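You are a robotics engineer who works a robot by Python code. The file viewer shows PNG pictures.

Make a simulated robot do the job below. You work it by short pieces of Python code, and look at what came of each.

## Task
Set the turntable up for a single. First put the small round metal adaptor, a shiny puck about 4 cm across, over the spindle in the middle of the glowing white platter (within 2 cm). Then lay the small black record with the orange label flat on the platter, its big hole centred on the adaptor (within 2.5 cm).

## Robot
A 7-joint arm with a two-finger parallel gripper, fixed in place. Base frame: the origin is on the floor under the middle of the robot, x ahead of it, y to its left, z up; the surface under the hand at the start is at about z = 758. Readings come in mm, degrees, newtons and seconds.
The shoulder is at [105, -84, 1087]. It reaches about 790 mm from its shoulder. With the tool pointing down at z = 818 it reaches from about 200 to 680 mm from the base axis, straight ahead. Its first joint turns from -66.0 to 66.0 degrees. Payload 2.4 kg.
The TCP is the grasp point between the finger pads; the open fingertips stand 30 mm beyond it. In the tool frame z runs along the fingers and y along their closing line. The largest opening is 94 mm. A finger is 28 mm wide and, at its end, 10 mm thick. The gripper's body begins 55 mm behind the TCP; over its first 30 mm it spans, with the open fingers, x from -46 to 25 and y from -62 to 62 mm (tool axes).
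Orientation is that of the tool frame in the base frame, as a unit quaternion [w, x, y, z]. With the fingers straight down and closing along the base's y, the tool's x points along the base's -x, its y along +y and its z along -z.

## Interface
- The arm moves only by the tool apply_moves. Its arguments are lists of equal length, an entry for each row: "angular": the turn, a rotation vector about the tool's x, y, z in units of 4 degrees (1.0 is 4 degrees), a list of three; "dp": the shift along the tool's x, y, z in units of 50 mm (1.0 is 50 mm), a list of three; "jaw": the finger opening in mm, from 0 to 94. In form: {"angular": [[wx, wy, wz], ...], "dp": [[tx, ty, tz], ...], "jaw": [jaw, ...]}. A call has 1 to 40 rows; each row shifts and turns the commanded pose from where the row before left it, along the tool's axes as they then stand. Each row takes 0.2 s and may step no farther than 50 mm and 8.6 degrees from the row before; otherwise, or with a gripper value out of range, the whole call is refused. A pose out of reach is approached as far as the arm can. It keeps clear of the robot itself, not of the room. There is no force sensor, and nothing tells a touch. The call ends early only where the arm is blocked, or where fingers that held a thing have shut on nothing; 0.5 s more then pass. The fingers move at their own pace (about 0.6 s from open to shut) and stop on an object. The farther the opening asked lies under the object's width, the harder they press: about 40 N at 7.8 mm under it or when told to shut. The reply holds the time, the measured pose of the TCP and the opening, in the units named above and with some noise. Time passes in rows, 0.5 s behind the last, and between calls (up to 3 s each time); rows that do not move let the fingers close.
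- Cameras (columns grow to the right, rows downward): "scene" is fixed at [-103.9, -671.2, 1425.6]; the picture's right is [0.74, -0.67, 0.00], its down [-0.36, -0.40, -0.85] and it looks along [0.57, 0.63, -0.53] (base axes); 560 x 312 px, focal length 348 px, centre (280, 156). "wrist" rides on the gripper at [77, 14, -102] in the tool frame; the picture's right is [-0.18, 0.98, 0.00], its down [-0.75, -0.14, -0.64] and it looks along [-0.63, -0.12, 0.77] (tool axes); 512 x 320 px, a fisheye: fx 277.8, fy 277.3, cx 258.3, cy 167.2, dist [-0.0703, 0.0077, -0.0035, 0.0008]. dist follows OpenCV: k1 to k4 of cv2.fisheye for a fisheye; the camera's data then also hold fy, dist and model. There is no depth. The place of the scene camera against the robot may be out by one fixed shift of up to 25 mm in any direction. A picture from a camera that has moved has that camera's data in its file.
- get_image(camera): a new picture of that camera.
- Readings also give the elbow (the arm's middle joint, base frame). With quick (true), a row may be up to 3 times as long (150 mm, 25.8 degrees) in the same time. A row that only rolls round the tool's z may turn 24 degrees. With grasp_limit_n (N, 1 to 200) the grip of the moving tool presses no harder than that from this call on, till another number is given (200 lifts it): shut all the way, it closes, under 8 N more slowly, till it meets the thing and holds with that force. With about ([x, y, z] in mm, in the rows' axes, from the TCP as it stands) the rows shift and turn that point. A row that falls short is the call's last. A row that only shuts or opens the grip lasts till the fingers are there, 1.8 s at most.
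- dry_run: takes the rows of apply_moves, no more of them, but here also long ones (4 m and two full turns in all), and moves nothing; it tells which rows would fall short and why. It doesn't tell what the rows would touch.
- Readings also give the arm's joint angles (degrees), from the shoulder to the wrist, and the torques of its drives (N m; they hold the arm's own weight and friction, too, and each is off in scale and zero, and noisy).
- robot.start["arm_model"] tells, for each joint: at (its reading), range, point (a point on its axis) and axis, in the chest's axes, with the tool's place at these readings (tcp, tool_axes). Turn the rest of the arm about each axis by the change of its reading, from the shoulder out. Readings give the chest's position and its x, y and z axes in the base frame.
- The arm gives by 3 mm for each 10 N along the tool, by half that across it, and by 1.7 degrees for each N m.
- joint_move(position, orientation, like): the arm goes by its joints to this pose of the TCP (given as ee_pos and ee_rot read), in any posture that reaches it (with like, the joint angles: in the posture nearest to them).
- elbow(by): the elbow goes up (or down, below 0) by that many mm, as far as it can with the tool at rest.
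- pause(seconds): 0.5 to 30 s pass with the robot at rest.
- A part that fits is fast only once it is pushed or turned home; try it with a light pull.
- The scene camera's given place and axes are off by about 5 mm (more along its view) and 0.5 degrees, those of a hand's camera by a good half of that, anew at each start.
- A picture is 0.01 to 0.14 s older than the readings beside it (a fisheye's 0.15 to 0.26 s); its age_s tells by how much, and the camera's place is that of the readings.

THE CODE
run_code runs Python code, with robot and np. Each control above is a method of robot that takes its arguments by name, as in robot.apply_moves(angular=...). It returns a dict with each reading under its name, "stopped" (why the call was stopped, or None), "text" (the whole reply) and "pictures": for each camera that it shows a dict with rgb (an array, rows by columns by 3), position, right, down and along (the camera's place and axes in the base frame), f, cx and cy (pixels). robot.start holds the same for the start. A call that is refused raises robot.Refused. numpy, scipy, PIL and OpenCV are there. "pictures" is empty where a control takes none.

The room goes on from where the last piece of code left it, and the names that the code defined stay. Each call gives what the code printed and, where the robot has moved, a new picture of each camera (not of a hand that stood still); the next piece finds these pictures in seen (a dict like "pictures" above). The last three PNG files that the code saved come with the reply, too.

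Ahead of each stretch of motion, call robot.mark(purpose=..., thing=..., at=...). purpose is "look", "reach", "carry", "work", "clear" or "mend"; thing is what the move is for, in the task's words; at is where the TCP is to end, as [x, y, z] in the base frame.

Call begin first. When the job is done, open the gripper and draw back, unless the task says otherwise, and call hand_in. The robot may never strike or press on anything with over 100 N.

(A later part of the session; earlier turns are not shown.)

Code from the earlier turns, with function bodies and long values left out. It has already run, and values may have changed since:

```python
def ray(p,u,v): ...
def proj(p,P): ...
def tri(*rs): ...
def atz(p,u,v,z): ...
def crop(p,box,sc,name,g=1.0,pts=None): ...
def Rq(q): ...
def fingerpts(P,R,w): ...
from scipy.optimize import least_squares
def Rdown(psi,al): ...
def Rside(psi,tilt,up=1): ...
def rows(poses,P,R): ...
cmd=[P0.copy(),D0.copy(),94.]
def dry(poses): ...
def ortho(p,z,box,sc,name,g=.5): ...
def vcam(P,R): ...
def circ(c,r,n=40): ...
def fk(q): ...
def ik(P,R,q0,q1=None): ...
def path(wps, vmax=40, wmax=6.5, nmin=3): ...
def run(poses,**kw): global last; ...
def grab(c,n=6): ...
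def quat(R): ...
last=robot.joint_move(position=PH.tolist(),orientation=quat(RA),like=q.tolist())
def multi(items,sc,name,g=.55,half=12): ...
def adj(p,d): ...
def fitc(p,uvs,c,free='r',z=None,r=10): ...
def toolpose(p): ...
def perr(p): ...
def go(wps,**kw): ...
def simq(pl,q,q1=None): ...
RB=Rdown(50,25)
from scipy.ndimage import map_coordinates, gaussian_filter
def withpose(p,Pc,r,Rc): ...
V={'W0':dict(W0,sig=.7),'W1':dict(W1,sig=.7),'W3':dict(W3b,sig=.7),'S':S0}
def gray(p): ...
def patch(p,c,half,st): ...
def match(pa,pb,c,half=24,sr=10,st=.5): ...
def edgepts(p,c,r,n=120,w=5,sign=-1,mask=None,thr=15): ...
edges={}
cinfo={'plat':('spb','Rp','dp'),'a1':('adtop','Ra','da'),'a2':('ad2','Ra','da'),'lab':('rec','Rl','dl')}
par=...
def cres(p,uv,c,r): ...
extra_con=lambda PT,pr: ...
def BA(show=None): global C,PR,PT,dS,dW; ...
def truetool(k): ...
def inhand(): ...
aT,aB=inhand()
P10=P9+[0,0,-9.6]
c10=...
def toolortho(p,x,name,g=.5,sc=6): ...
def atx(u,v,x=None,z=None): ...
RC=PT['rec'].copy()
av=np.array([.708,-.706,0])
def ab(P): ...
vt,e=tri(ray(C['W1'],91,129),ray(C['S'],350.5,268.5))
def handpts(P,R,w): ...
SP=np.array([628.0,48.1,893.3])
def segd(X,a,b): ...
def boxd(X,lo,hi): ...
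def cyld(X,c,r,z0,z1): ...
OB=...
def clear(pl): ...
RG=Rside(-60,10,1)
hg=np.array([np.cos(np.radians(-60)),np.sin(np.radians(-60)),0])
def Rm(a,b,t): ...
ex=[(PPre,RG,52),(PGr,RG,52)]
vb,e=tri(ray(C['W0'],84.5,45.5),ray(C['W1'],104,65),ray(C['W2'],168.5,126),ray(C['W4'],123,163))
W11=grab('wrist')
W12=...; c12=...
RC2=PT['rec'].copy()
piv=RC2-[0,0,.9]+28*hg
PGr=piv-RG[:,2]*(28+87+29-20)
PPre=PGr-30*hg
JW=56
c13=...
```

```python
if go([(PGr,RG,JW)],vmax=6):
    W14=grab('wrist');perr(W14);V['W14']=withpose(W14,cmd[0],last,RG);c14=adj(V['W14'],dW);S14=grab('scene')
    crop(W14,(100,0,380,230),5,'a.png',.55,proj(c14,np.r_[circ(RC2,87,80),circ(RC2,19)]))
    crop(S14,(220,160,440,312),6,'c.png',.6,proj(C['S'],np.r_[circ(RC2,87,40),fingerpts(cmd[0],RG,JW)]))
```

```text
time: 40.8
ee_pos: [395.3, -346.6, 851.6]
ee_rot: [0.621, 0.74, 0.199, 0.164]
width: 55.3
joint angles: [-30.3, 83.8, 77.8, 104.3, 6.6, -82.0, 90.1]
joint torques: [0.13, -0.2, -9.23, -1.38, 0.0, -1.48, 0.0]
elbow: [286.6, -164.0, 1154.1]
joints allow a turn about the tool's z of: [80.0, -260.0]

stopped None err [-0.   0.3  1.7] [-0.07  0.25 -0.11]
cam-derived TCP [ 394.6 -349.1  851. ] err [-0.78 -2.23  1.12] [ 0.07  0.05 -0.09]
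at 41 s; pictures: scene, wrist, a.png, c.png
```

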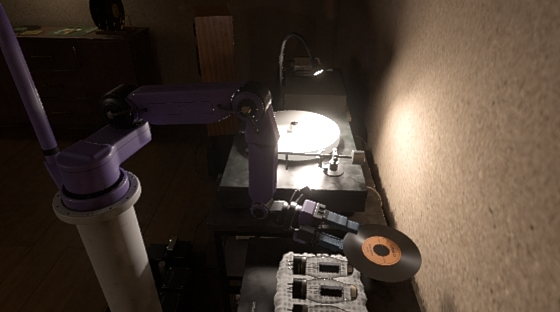

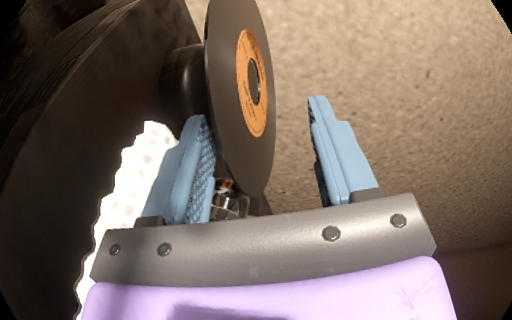

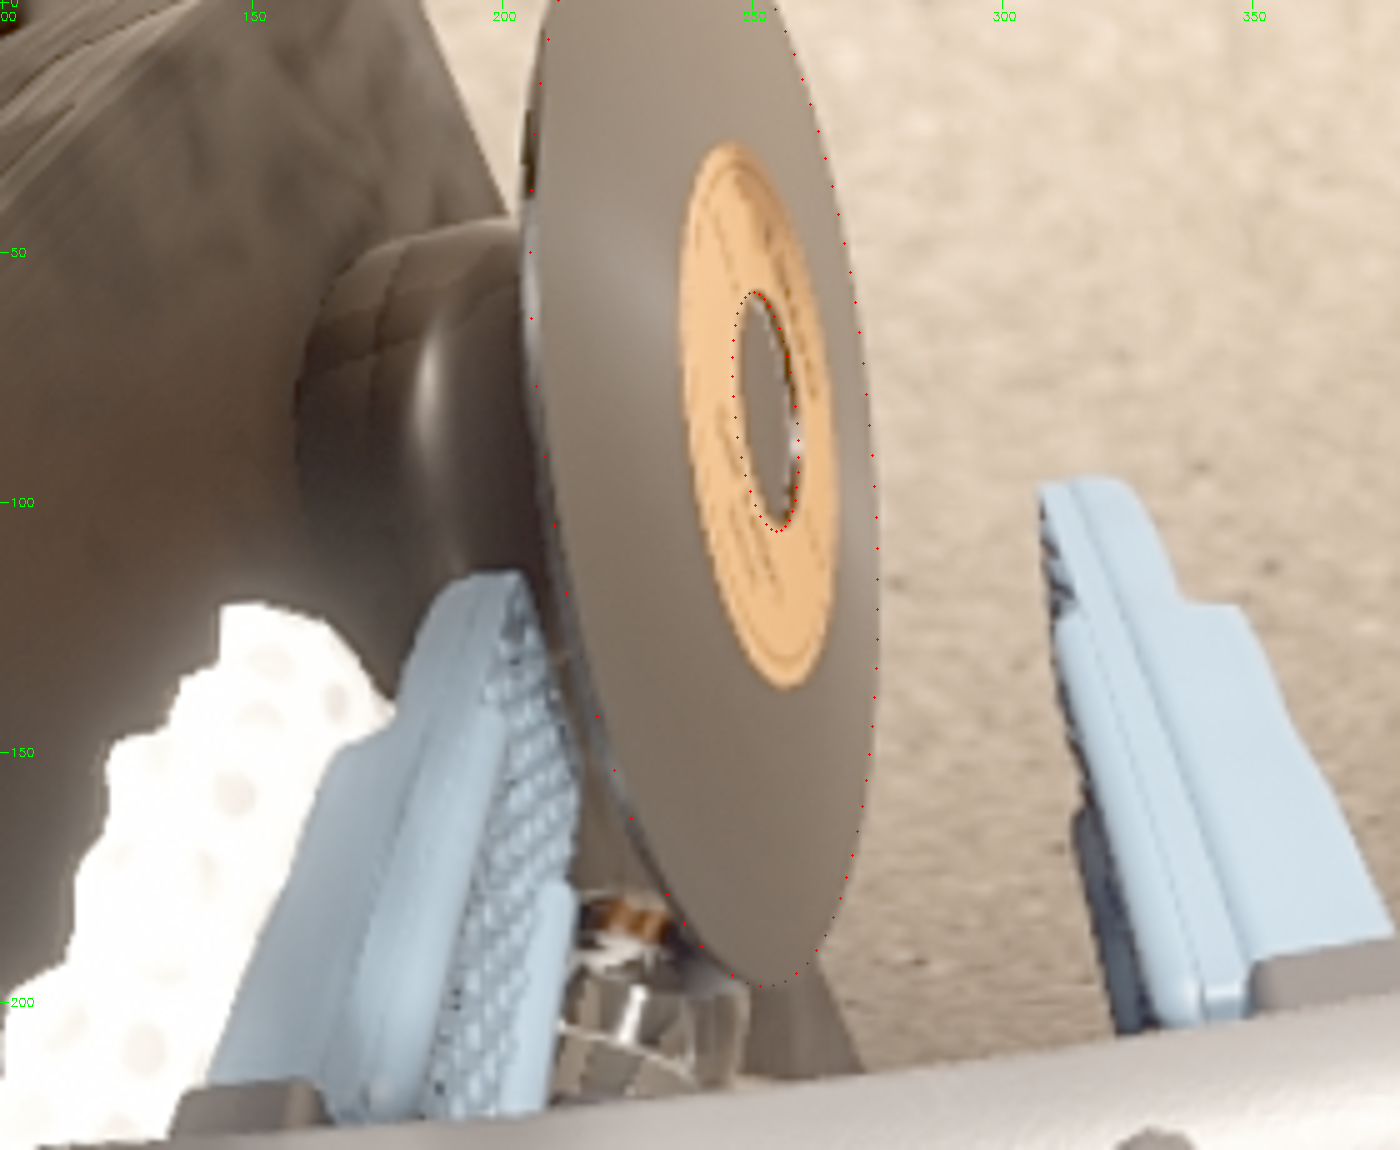

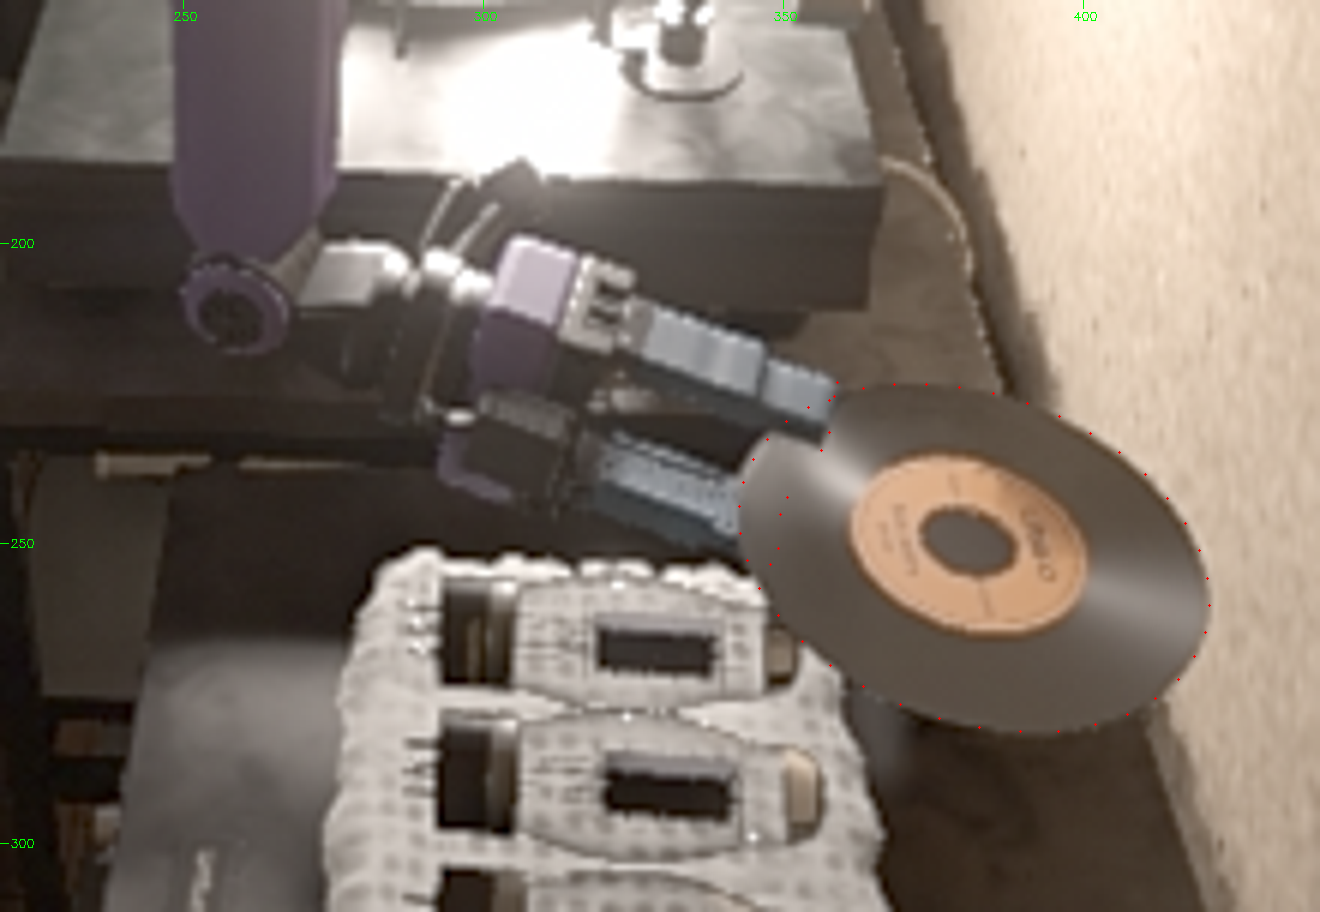

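```python
run([(cmd[0],RG,0)],grasp_limit_n=30)
W15=grab('wrist');perr(W15);S15=grab('scene')
tc=adj(vcam(np.zeros(3),np.eye(3)),dW)
def tcirc(c,r,n=60):
    t=np.linspace(0,2*np.pi,n,endpoint=False);return np.c_[c[0]+r*np.cos(t),np.full(n,c[1]),c[2]+r*np.sin(t)]
rc=np.array([0,.9,96.])
crop(W15,(100,0,380,230),5,'a.png',.55,proj(tc,np.r_[tcirc(rc,87),tcirc(rc,43.5),tcirc(rc,19,30)]))
crop(S15,(220,160,440,312),6,'c.png',.6,proj(C['S'],cmd[0]+np.r_[tcirc(rc,87),tcirc(rc,43.5),tcirc(rc,19,30)]@RG.T))
```

```text
time: 43.0
ee_pos: [395.3, -346.6, 851.4]
ee_rot: [0.619, 0.742, 0.198, 0.164]
width: 1.1
joint angles: [-30.4, 83.8, 77.8, 104.4, 6.6, -82.0, 90.1]
joint torques: [0.21, -0.11, -9.96, -1.5, -0.02, -1.56, 0.02]
elbow: [286.6, -164.0, 1154.1]
joints allow a turn about the tool's z of: [80.0, -260.0]

stopped None err [-0.   0.3  1.5] [ 0.26  0.26 -0.2 ]
cam-derived TCP [ 394.5 -349.   850.8] err [-0.8  -2.1   0.91] [ 0.12  0.08 -0.09]
at 43 s; pictures: scene, wrist, a.png, c.png
```

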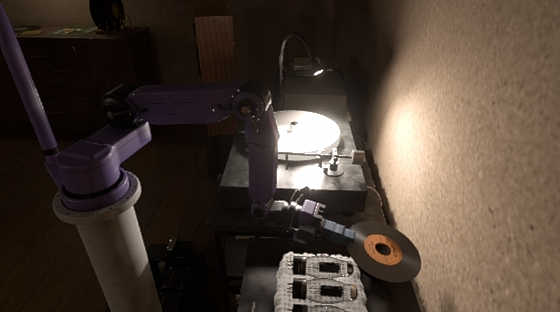

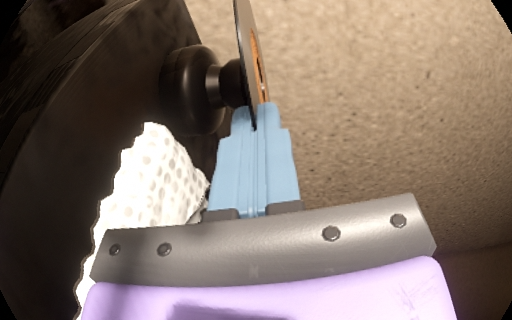

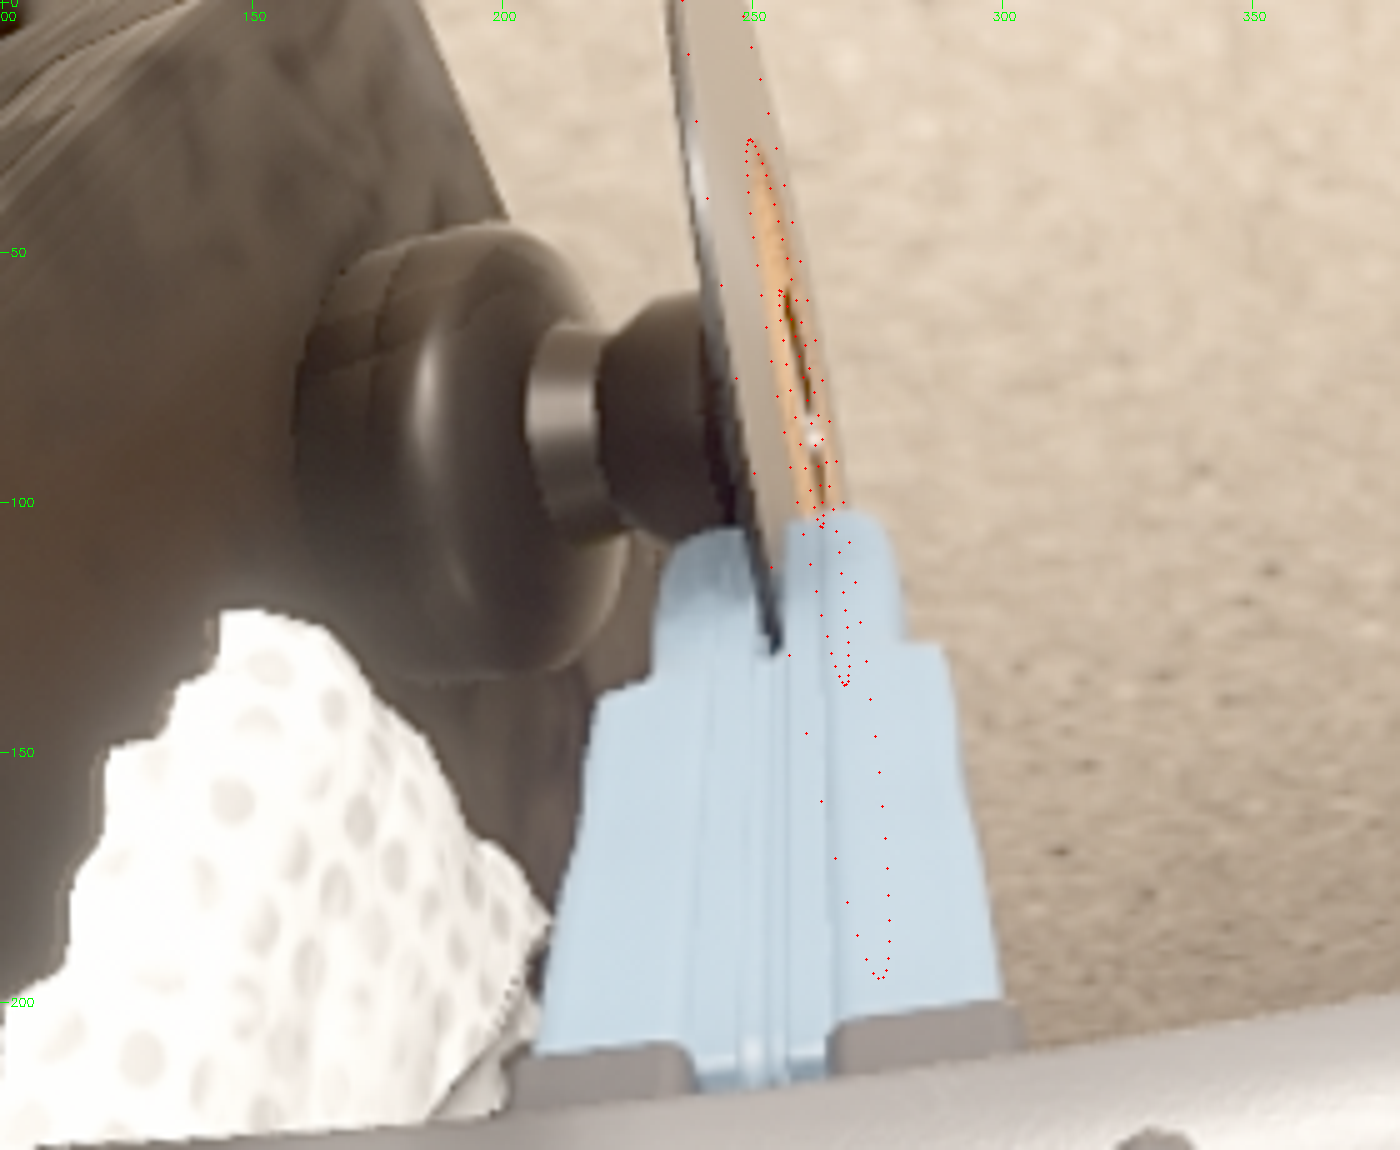

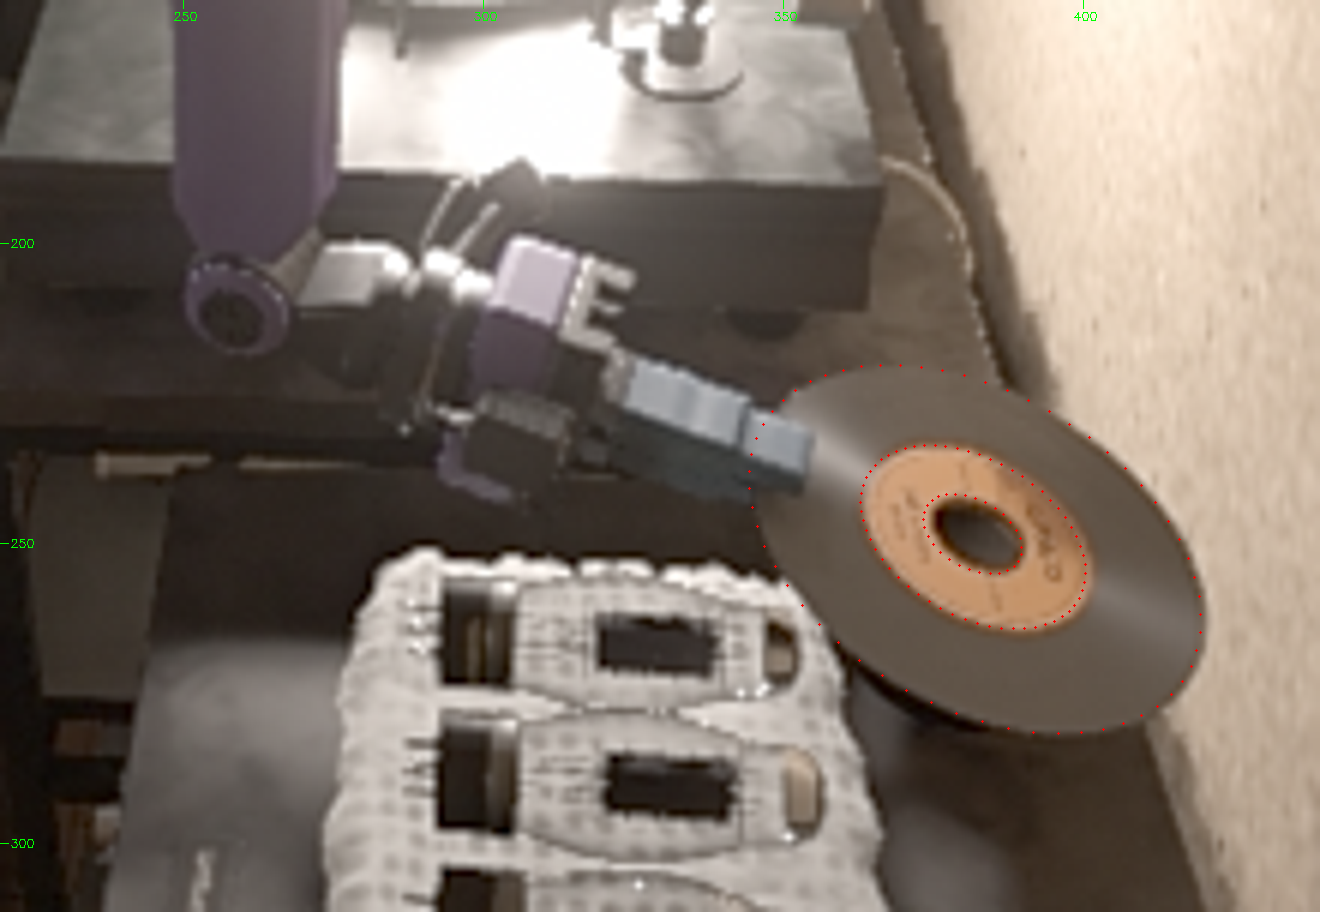

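```python
rc=np.array([0,0,97.3])
RP=Rside(-45,10,1)
def tcp_for(c,R): return np.array(c,float)-R@rc
R1=Rside(-60,10,1);R2=Rside(-56,10,1);R3=Rside(-49,10,1)
wps=[(PGr+[0,0,50],RG,0),(tcp_for([470,-385,975],R1),R1,0),(tcp_for([555,-240,1000],R2),R2,0),(tcp_for([612,-50,992],R3),R3,0),(tcp_for(SP+[0,0,68],RP),RP,0),(tcp_for(SP+[0,0,48],RP),RP,0)]
pl=path(wps,vmax=27);pl=[(PGr+[0,0,3],RG,0)]+pl
fin=[(tcp_for(SP+[0,0,16],RP),RP,0),(tcp_for(SP+[0,0,16],RP),RP,28),(tcp_for(SP+[-30,30,16],RP),RP,28)]
t=dry(pl+fin);print(len(pl),t)
_hp=handpts
def handpts(P,R,w):
    d=_hp(P,R,w);d['rec']=P+np.r_[tcirc(rc,87),tcirc(rc,60),tcirc(rc,30)]@R.T;return d
OB.pop('record',None)
clear(pl[3:]);handpts=_hp;clear(fin);simq(pl[::3]+fin,np.array(last['joint angles']))
```

```text
29 every row is in reach
{'valve': (40.5, 'body', 0), 'cloth': (77.4, 'body', 0), 'plinth': (56.4, 'cam', 0), 'platter': (27.0, 'body', 25), 'knob': (47.1, 'body', 25), 'tonearm': (39.0, 'rec', 18), 'lamp': (77.2, 'rec', 21), 'wall': (21.6, 'rec', 0)}
{'valve': (467.5, 'body', 1), 'cloth': (420.5, 'body', 1), 'plinth': (24.5, 'body', 0), 'platter': (4.1, 'fing', 2), 'knob': (15.1, 'body', 2), 'tonearm': (124.7, 'body', 1), 'lamp': (175.0, 'fing', 1), 'wall': (375.9, 'fing', 1)}
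[[ 395. -347.  853.  -30.   84.   78.  105.    6.  -82.   90.    0.]
 [ 395. -347.  901.  -30.   84.   68.  112.    7.  -80.   90.    0.]
 [ 411. -321.  974.  -30.   78.   53.  122.   12.  -76.   89.    0.]
 [ 439. -275. 1002.  -30.   69.   47.  127.   21.  -75.   88.    0.]
 [ 478. -210. 1014.  -30.   54.   44.  129.   34.  -74.   86.    0.]
 [ 508. -142. 1017.  -30.   40.   44.  128.   47.  -74.   84.    0.]
 [ 529.  -72. 1015.  -30.   28.   45.  126.   57.  -74.   82.    0.]
 [ 545.   -1. 1011.  -30.   16.   47.  121.   67.  -75.   78.    0.]
 [ 556.   79. 1000.  -30.    4.   51.  113.   77.  -76.   74.    0.]
 [ 560.  116.  965.  -30.   -1.   58.  106.   79.  -77.   74.    0.]
 [ 560.  116.  926.  -30.   -1.   66.  102.   79.  -77.   78.    0.]
 [ 560.  116.  926.  -30.   -1.   66.  102.   79.  -77.   78.    0.]
 [ 530.  146.  926.  -30.   -8.   65.  104.   85.  -79.   79.    0.]]
at 43 s; pictures: scene, wrist
```

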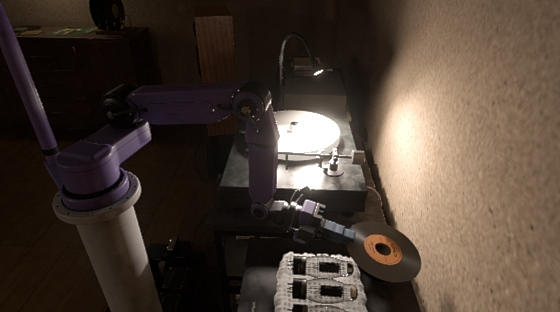

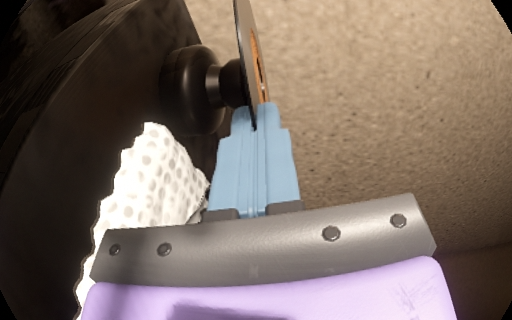

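```python
if 'every row' in t:
    robot.mark(purpose='carry',thing='small black record with the orange label',at=fin[0][0].tolist())
    run(pl)
    W16=grab('wrist');perr(W16);S16=grab('scene');V['W16']=withpose(W16,cmd[0],last,RP);c16=adj(V['W16'],dW)
    recpts=np.r_[tcirc(rc+[0,.9,0],87),tcirc(rc+[0,.9,0],43.5),tcirc(rc+[0,.9,0],19,30)]
    adpts=np.r_[circ(SP,18.7,30),circ(SP+[0,0,22.5],14.1,30)]
    crop(W16,(130,0,330,160),7,'a.png',1,proj(c16,np.r_[cmd[0]+recpts@RP.T,adpts,circ(SP,152,200)]))
    crop(S16,(210,70,360,170),9,'c.png',.8,proj(C['S'],np.r_[cmd[0]+recpts@RP.T,adpts]))
```

```text
time: 49.1
ee_pos: [560.1, 116.4, 958.3]
ee_rot: [0.595, 0.707, 0.293, 0.247]
width: 1.1
joint angles: [-55.4, 32.8, 60.6, 101.6, 71.5, -73.9, 72.8]
joint torques: [0.09, -0.16, -10.13, -2.31, -0.54, -1.62, 0.05]
elbow: [324.4, 211.8, 1239.3]
joints allow a turn about the tool's z of: [100.0, -240.0]

stopped None err [-0.1  0.5  0.1] [-0.1  -0.15  0.05]
cam-derived TCP [560.1 115.9 959. ] err [-0.16 -0.    0.77] [-0.1  -0.01 -0.02]
at 49 s; pictures: scene, wrist, a.png, c.png
```

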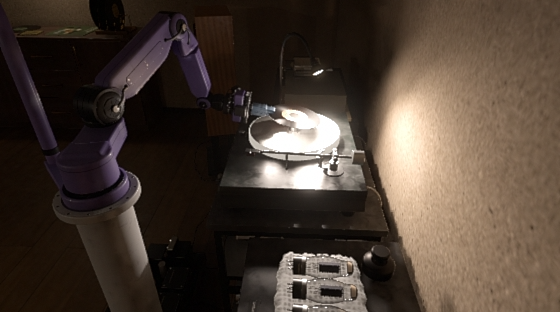

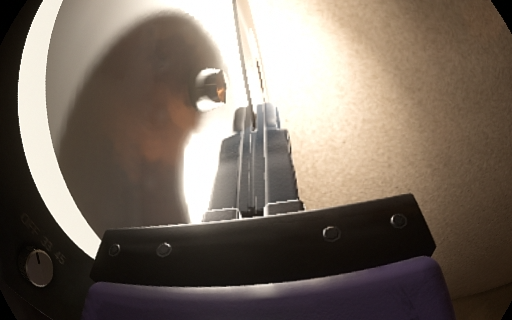

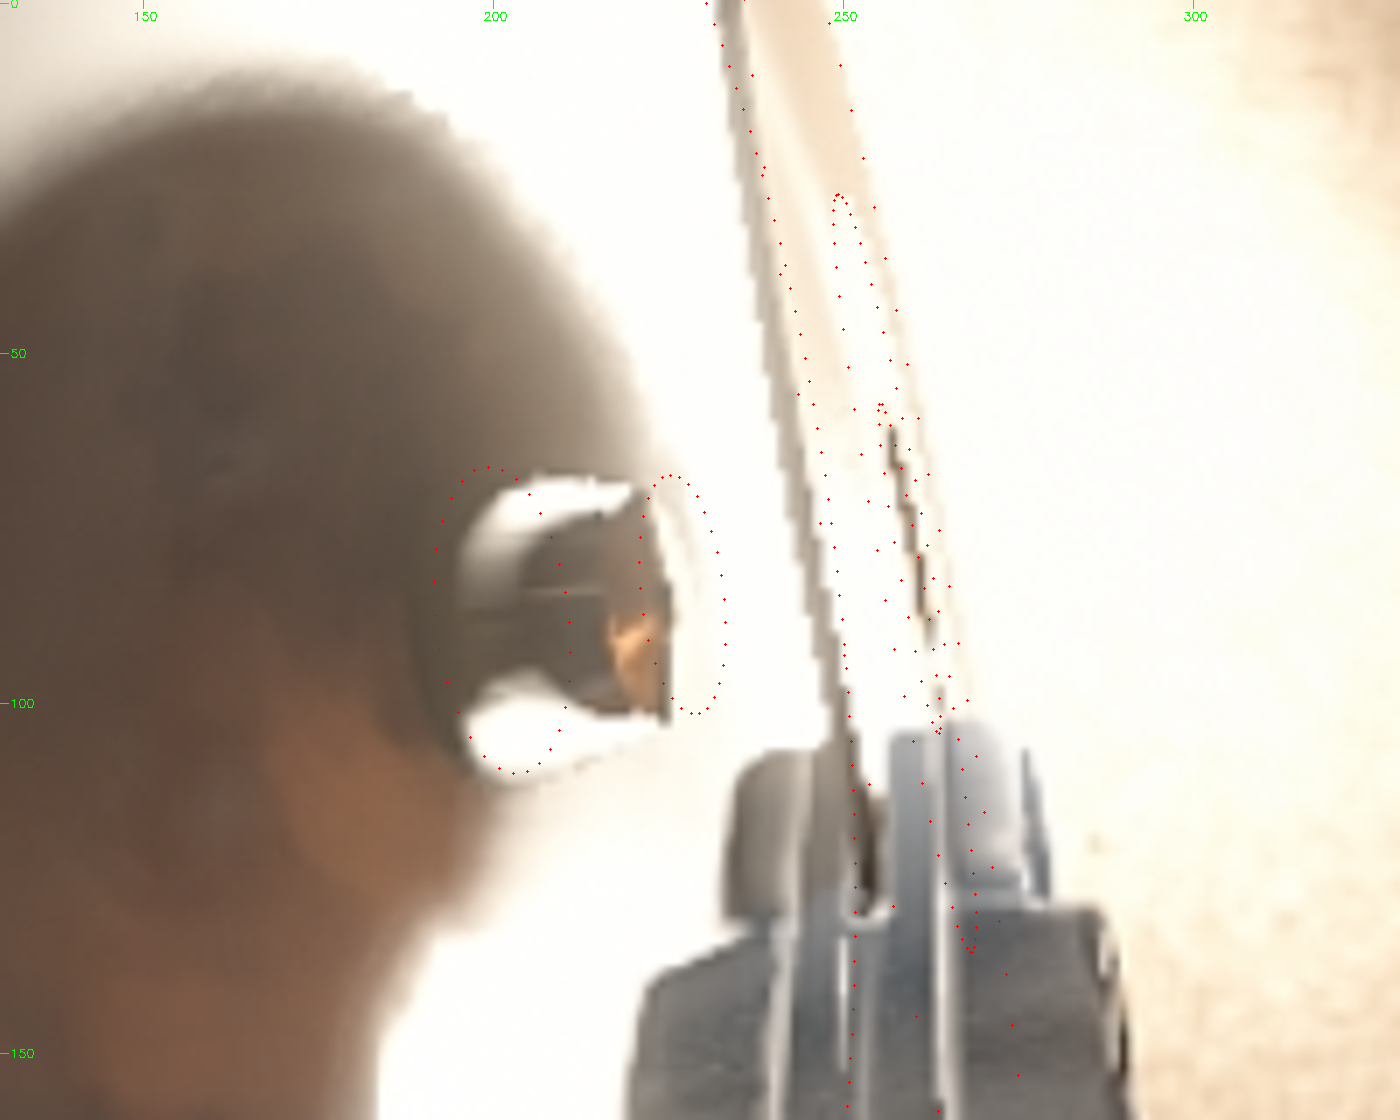

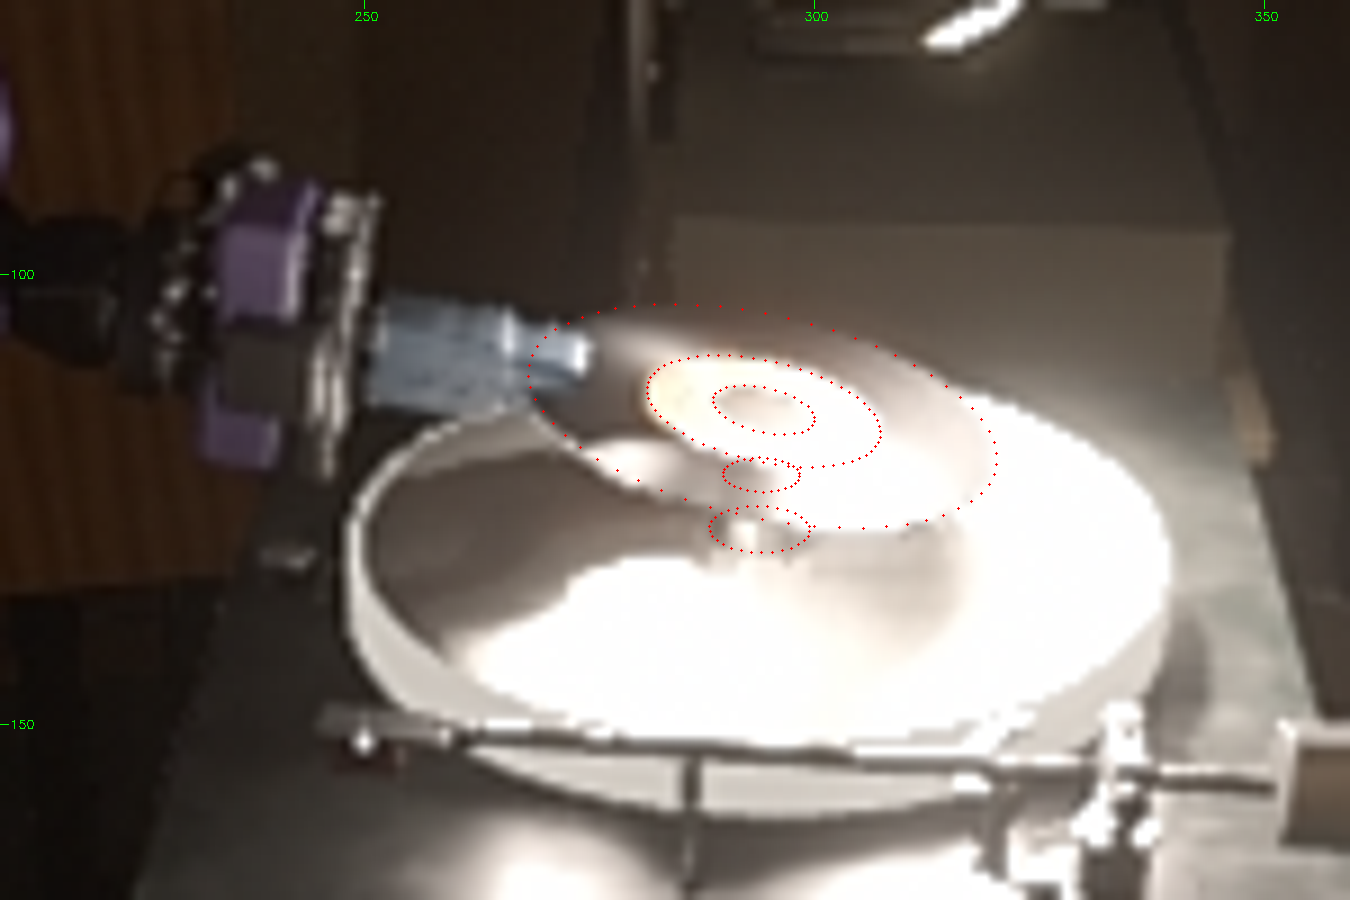

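```python
edges['plat']['W16']=edgepts(c16,SP,152,n=200,w=7,sign=1,thr=10,mask=lambda u,v:u<85 and v<215)
for k,cc in(('W13',c13),('W14',c14)):
    V[k]['sig']=.4;edges['lab'][k]=edgepts(cc,RC2,43.5,n=40,w=2.5,thr=10)
BA(show=['rec','spb'])
def edge3(p,pts,pts2,w=2.5,sign=-1,thr=10):
    g=gray(p);out=[];a=proj(p,pts);b=proj(p,pts2);t=np.roll(a,-1,0)-np.roll(a,1,0)
    for i in range(len(a)):
        nn=np.array([t[i,1],-t[i,0]]);nn/=np.linalg.norm(nn);nn*=np.sign(nn@(b[i]-a[i]))
        ss=np.arange(-w,w+.01,.1);pr=map_coordinates(g,[a[i,1]+ss*nn[1],a[i,0]+ss*nn[0]],order=1,mode='nearest')
        d=np.gradient(gaussian_filter(pr,6))*10*sign;j=d.argmax()
        if d[j]>thr and 3<j<len(ss)-4: out.append((i,a[i]+ss[j]*nn,nn))
    return out
P,R=truetool('W14');ps=dict(C['S'],rgb=S15['rgb'])
E=edge3(ps,P+tcirc(rc+[0,.9,0],43.5)@R.T,P+tcirc(rc+[0,.9,0],44.5)@R.T)
def f(x):
    a=proj(ps,P+tcirc(np.array([x[0],.7,x[1]]),x[2])@R.T);return [(a[i]-uv)@nn for i,uv,nn in E]
o=least_squares(f,[0,97,43.5]);print('record in hand',o.x.round(2),np.std(o.fun).round(2))
rcm=np.array([o.x[0],0,o.x[1]])
P,R=truetool('W16');print('tool err',(P-cmd[0]).round(2),'hole rel spindle',(P+R@rcm-PT['spb']).round(2))
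crop(W16,(175,45,285,125),12,'a.png',1.2,proj(C['W16'],np.r_[P+tcirc(rcm+[0,.9,0],19,30)@R.T,circ(PT['spb'],18.7,30),circ(PT['spb']+[0,0,22.7],14.1,30)]))
crop(W16,(0,0,200,320),4,'b.png',1,np.r_[edges['plat']['W16'],proj(C['W16'],circ([507,185,871],11))])
```

```text
cost 77.0 dW [-0.47 -0.13 -1.46  0.28  0.05 -0.09] [0.25 0.42 0.39 0.08 0.07 0.05] dS [  1.77   2.19 -15.46   0.17   0.67  -0.15] {'Rp': 151.19, 'dp': -0.16, 'Ra': 14.02, 'da': -1.43, 'Rl': 43.13, 'dl': 0.01, 'hw': 13.71, 'L': 28.98, 'dw': 1.13, 'eb': 0.15, 'Rr': 86.31}
rec [ 442.4 -428.5  829.4] [0.4 0.8 0.5] {'W0': [-0.2, 0.3], 'W1': [-0.3, 0.4], 'S': [0.2, 0.2]}
spb [627.2  47.6 893.6] [0.4 0.3 0.5] {'W0': [0.2, 0.7], 'W2': [-0.7, 0.2], 'S': [-0.1, -0.1], 'W7': [0.0, 0.0]}
plat {'W7': (54, 0.18, 0.26), 'W0': (29, 0.12, 0.33), 'W1': (31, 0.15, 0.3), 'S': (75, 0.19, 0.23), 'W8': (68, 0.11, 0.29), 'W16': (20, 0.11, 0.32)}
a1 {'W0': (24, 0.0, 0.12), 'W1': (24, 0.11, 0.12), 'W2': (29, 0.18, 0.22)}
a2 {'W4': (28, 0.24, 0.24), 'W5': (22, 0.08, 0.27)}
lab {'W0': (30, 0.17, 0.13), 'W1': (30, 0.12, 0.18), 'S': (28, 0.24, 0.21), 'W12': (39, 0.25, 0.14), 'W13': (31, 0.12, 0.19), 'W14': (33, 0.08, 0.26)}
rim {'W12': (28, 0.07, 0.15), 'W2': (7, 0.23, 0.13), 'S': (16, 0.2, 0.24), 'W0': (19, 0.06, 0.14)}
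{'W0': [-0.02, -0.1, 0.27, -0.02, 0.06, -0.06], 'W1': [-0.49, -0.07, 0.28, 0.0, -0.0, -0.0], 'W3': [-0.26, 0.24, 0.19, -0.01, -0.01, 0.0], 'W2': [0.02, -0.08, -0.03, 0.02, -0.09, 0.05], 'W4': [-0.1, -0.07, 0.02, 0.03, -0.03, -0.01], 'W5': [0.1, 0.06, -0.01, -0.03, 0.03, 0.01], 'W7': [-0.0, -0.26, 0.12, 0.07, 0.0, -0.03], 'W8': [0.05, 0.43, -0.17, -0.06, 0.0, -0.02], 'W12': [0.15, 0.02, 0.06, -0.01, 0.08, 0.03], 'W13': [0.15, -0.01, -0.04, 0.0, 0.03, 0.01], 'W14': [-0.35, 0.17, -0.16, -0.01, -0.04, -0.01], 'W16': [-0.01, -0.08, -0.09, 0.04, -0.01, -0.01]}
record in hand [ 1.35 98.33 43.81] 0.16
tool err [0.11 0.19 0.11] hole rel spindle [ 2.62  0.92 47.71]
at 49 s; pictures: a.png, b.png
```

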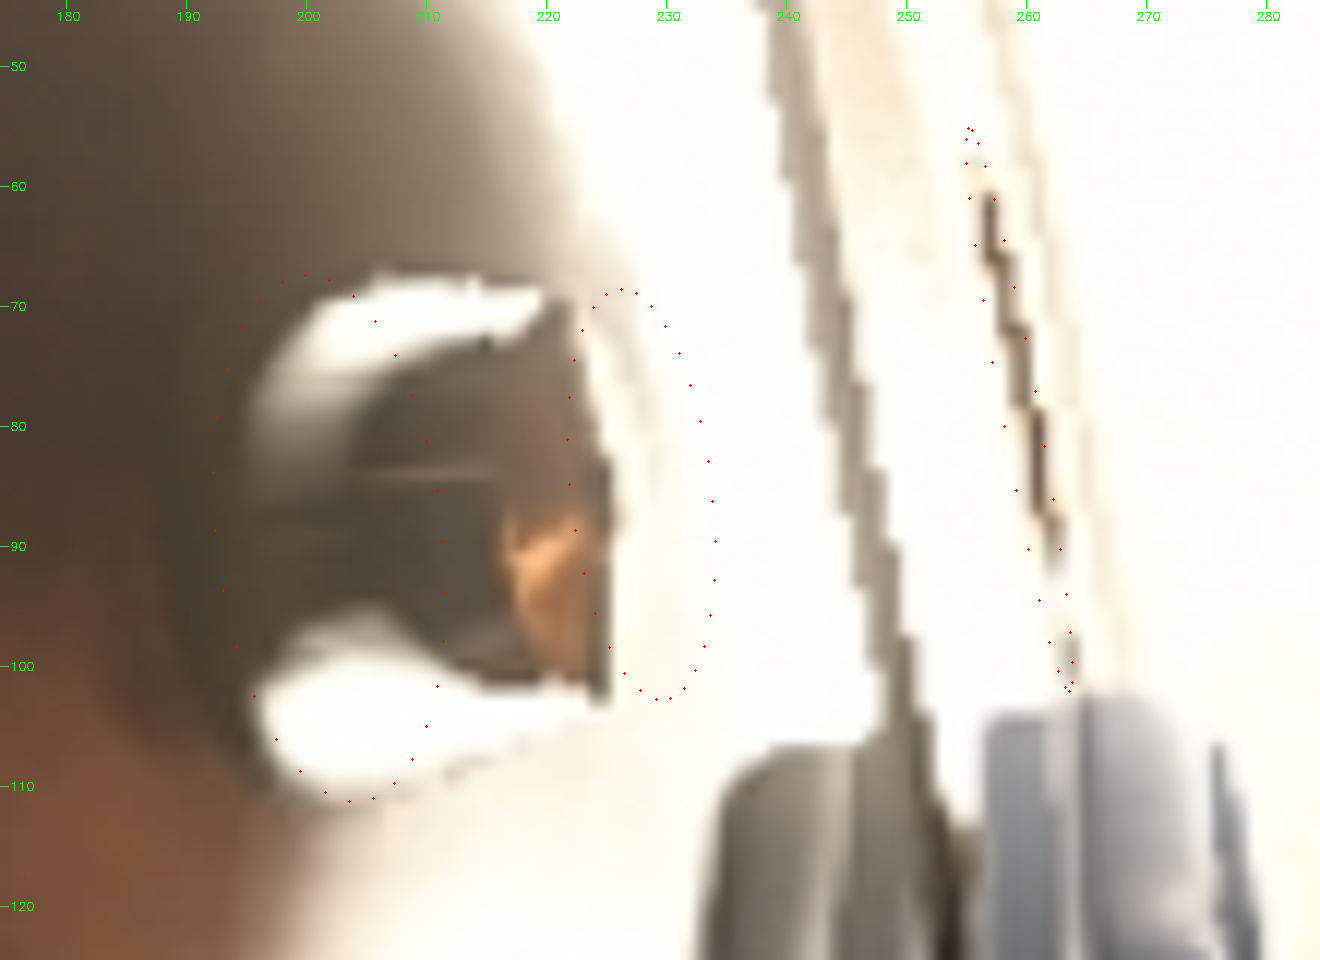

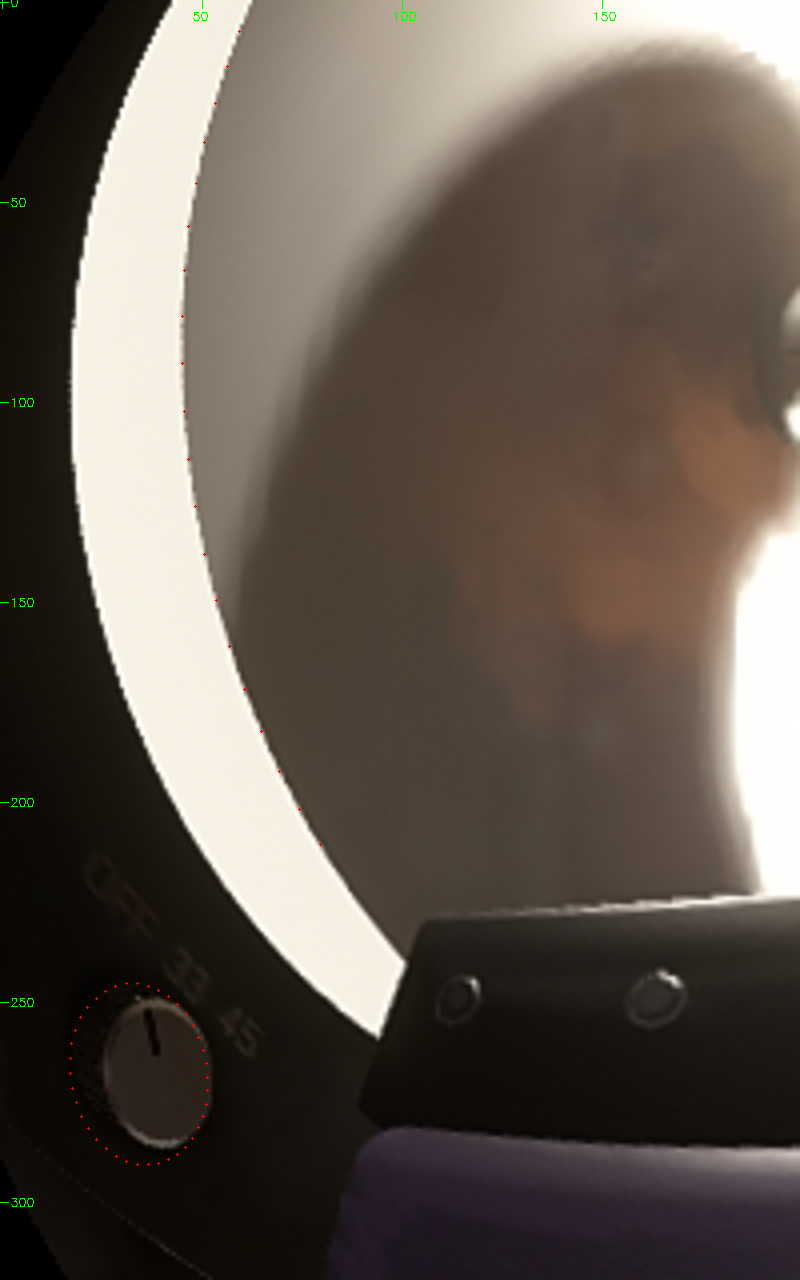

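```python
kn,e=tri(ray(C['W1'],469.8,133),ray(C['W7'],433.5,35.8),ray(C['W16'],38.8,267.7));print('knob',kn,e)
rc=np.array([-.2,0,97.8]);SP=np.array([627.3,47.7,893.5])
PL=tcp_for(SP+.7*av+[0,0,16.3],RP);print(PL-cmd[0])
OB['knob']=lambda X:cyld(X,kn,11,860,kn[2]+1)
clear([(PL,RP,1),(PL,RP,28)])
t16=np.array(last['joint torques'])
if go([(PL+[0,0,16],RP,0),(PL,RP,0)],vmax=3.5):
    W17=grab('wrist');perr(W17);S17=grab('scene');c17=adj(withpose(W17,cmd[0],last,RP),dW);print((np.array(last['joint torques'])-t16).round(2))
    recpts=np.r_[tcirc(rc+[0,.9,0],87),tcirc(rc+[0,.9,0],43.5),tcirc(rc+[0,.9,0],19,30)]
    adpts=np.r_[circ(SP,18.7,30),circ(SP+[0,0,22.5],14.1,30)]
    crop(W17,(130,0,330,160),7,'a.png',1,proj(c17,np.r_[cmd[0]+recpts@RP.T,adpts]))
    crop(S17,(210,70,360,170),9,'c.png',.8)
```

```text
knob [506.8 182.7 871.2] [np.float64(0.8), np.float64(0.8), np.float64(0.5)]
[ -0.41116076  -0.40459652 -31.41317591]
{'valve': (467.0, 'body', 0), 'cloth': (420.1, 'body', 1), 'plinth': (25.1, 'body', 0), 'platter': (4.6, 'fing', 1), 'knob': (17.8, 'body', 0), 'tonearm': (124.1, 'body', 0), 'lamp': (175.0, 'fing', 1), 'wall': (376.0, 'fing', 1)}
time: 51.8
ee_pos: [559.7, 116.2, 926.5]
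ee_rot: [0.594, 0.708, 0.293, 0.246]
width: 1.1
joint angles: [-54.8, 32.1, 66.3, 98.5, 70.9, -74.7, 75.4]
joint torques: [0.04, 0.06, -9.58, -2.29, -0.39, -1.68, 0.04]
elbow: [331.5, 217.1, 1213.2]
joints allow a turn about the tool's z of: [100.0, -250.0]

stopped None err [-0.1  0.7 -0.3] [ 0.01 -0.01 -0.02]
cam-derived TCP [561.6 115.  927.2] err [ 1.72 -0.44  0.37] [-0.04 -0.06  0.09]
[-0.05  0.22  0.55  0.02  0.15 -0.06 -0.01]
at 52 s; pictures: scene, wrist, a.png, c.png
```

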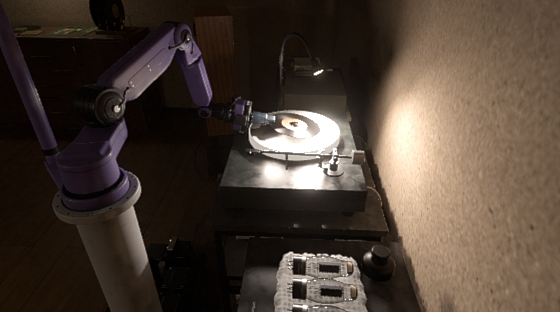

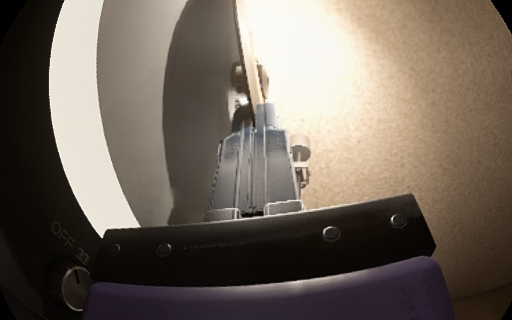

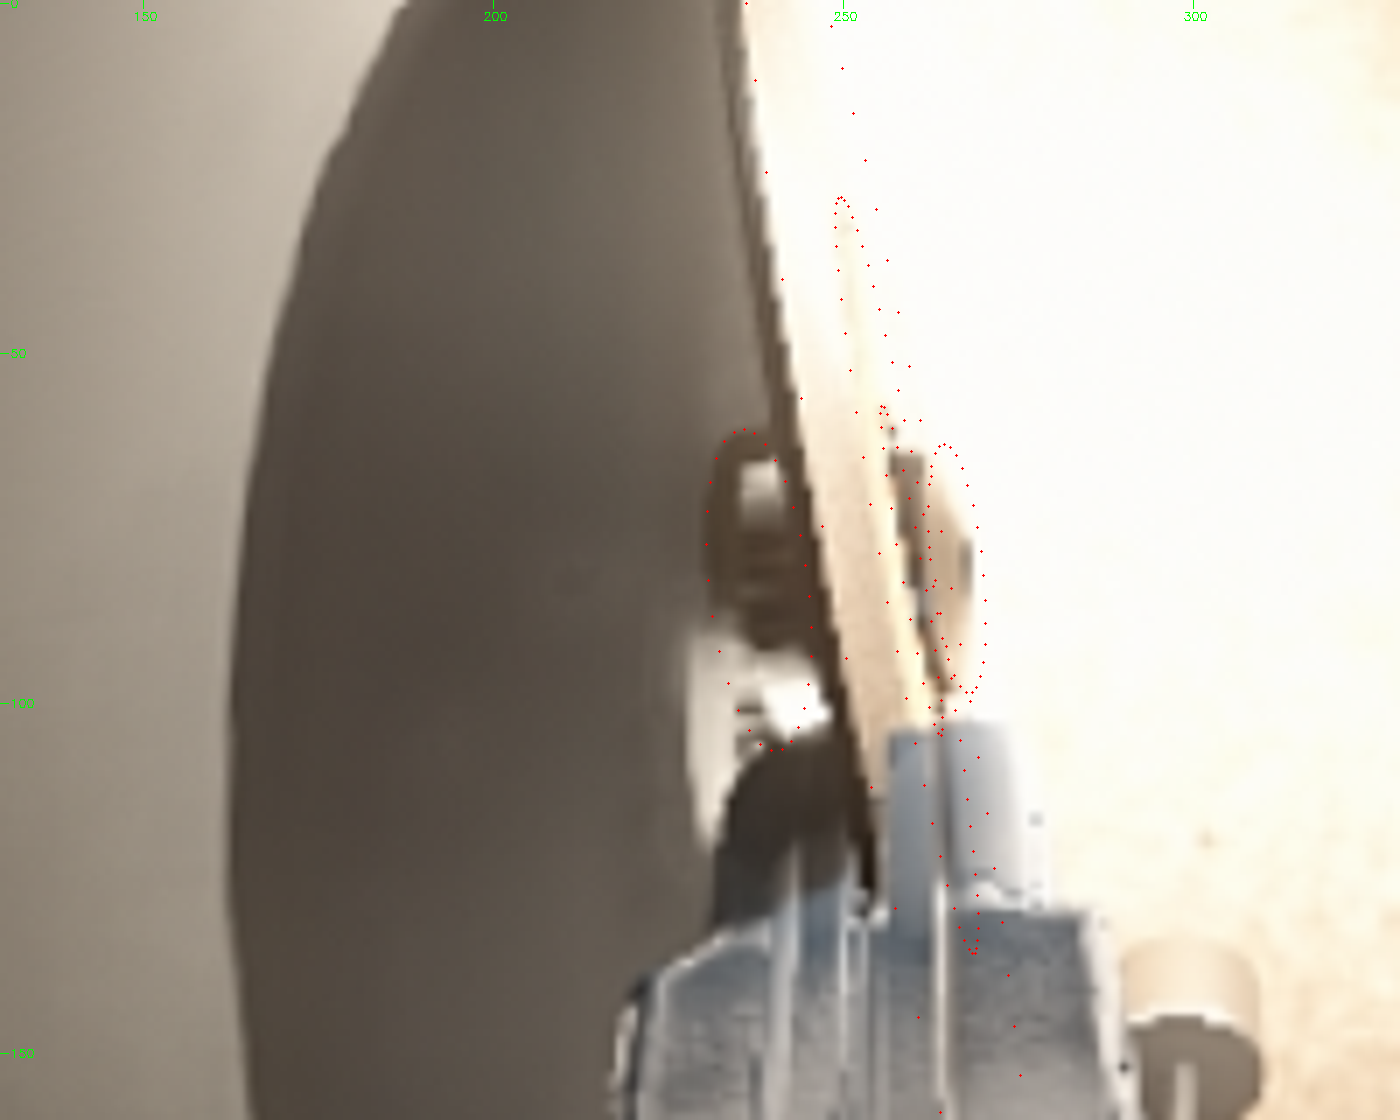

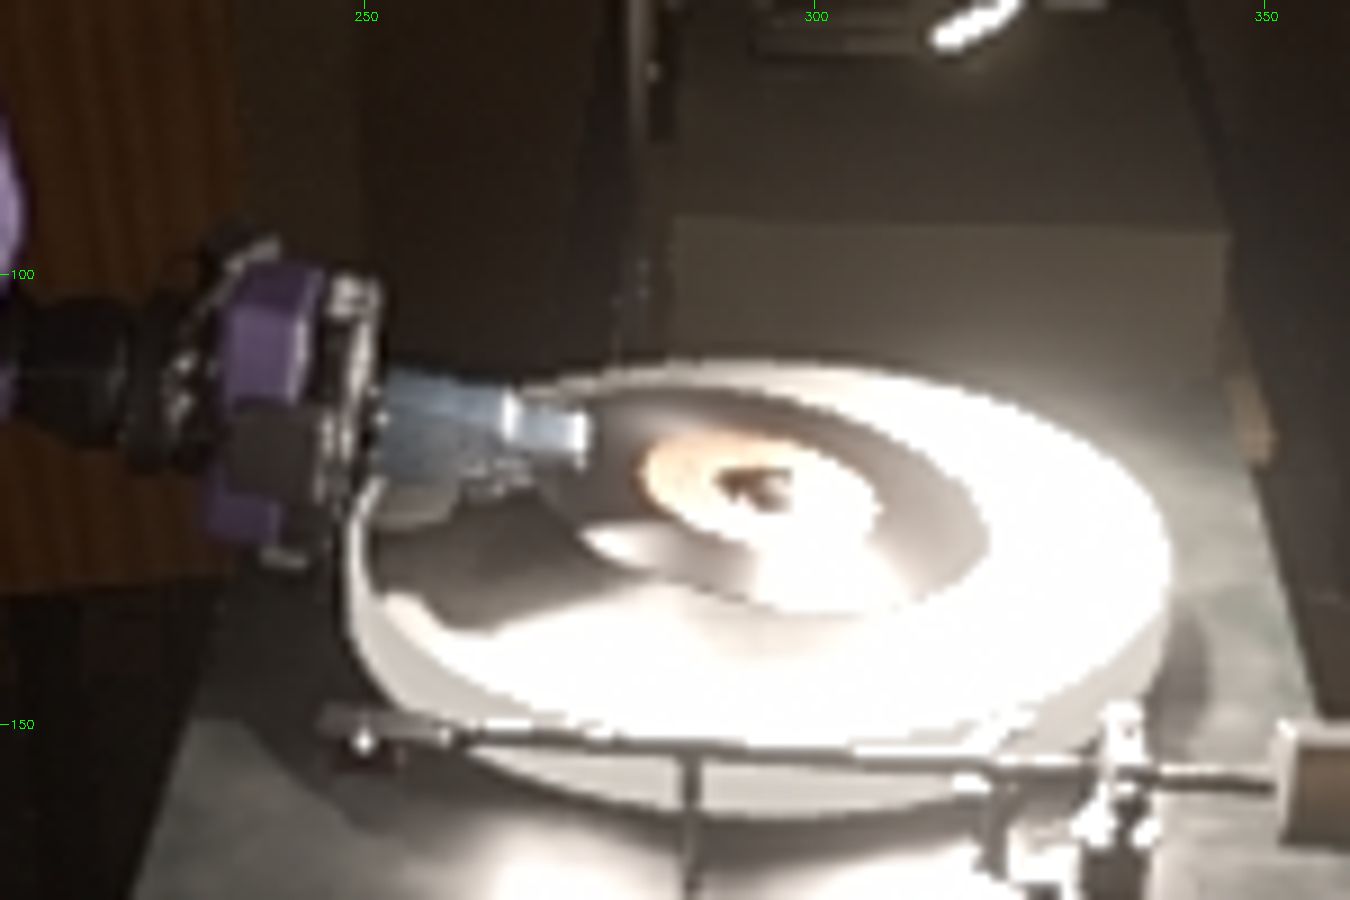

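```python
hp=np.array([np.cos(np.radians(-45)),np.sin(np.radians(-45)),0])
PO=PL-34*hp
robot.mark(purpose='clear',thing='small black record with the orange label',at=PO.tolist())
pl=[(PL,RP,31)]+[(PL-d*hp,RP,31) for d in(2,5.5,9.5,13,16,19,22,26,30.5,34)]
t=dry(pl);print(t);clear(pl)
if 'every row' in t:
    run(pl)
    W18=grab('wrist');perr(W18);S18=grab('scene');c18=adj(withpose(W18,cmd[0],last,RP),dW)
    flat=np.r_[circ(SP+[0,0,1.8],87,80),circ(SP+[0,0,1.8],43.5),circ(SP+[0,0,22.5],14.1,30)]
    crop(W18,(130,0,330,190),6,'a.png',1,proj(c18,flat))
    crop(S18,(210,70,360,170),9,'c.png',.8,proj(C['S'],flat))
```

```text
every row is in reach
{'valve': (467.0, 'body', 0), 'cloth': (420.1, 'body', 0), 'plinth': (25.1, 'body', 0), 'platter': (3.2, 'fing', 10), 'knob': (15.9, 'body', 9), 'tonearm': (124.1, 'body', 0), 'lamp': (174.0, 'fing', 0), 'wall': (375.7, 'fing', 0)}
time: 54.6
ee_pos: [536.0, 139.8, 927.1]
ee_rot: [0.594, 0.708, 0.293, 0.246]
width: 30.9
joint angles: [-51.7, 23.0, 65.3, 102.5, 76.1, -76.9, 77.9]
joint torques: [-0.21, 0.13, -9.48, -1.53, -0.29, -1.52, 0.03]
elbow: [326.1, 238.8, 1218.2]
joints allow a turn about the tool's z of: [90.0, -250.0]

stopped None err [0.2 0.3 0.3] [ 0.01 -0.01 -0.02]
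cam-derived TCP [537.  139.3 925.9] err [ 1.17 -0.2  -0.86] [-0.05 -0.22  0.05]
at 55 s; pictures: scene, wrist, a.png, c.png
```

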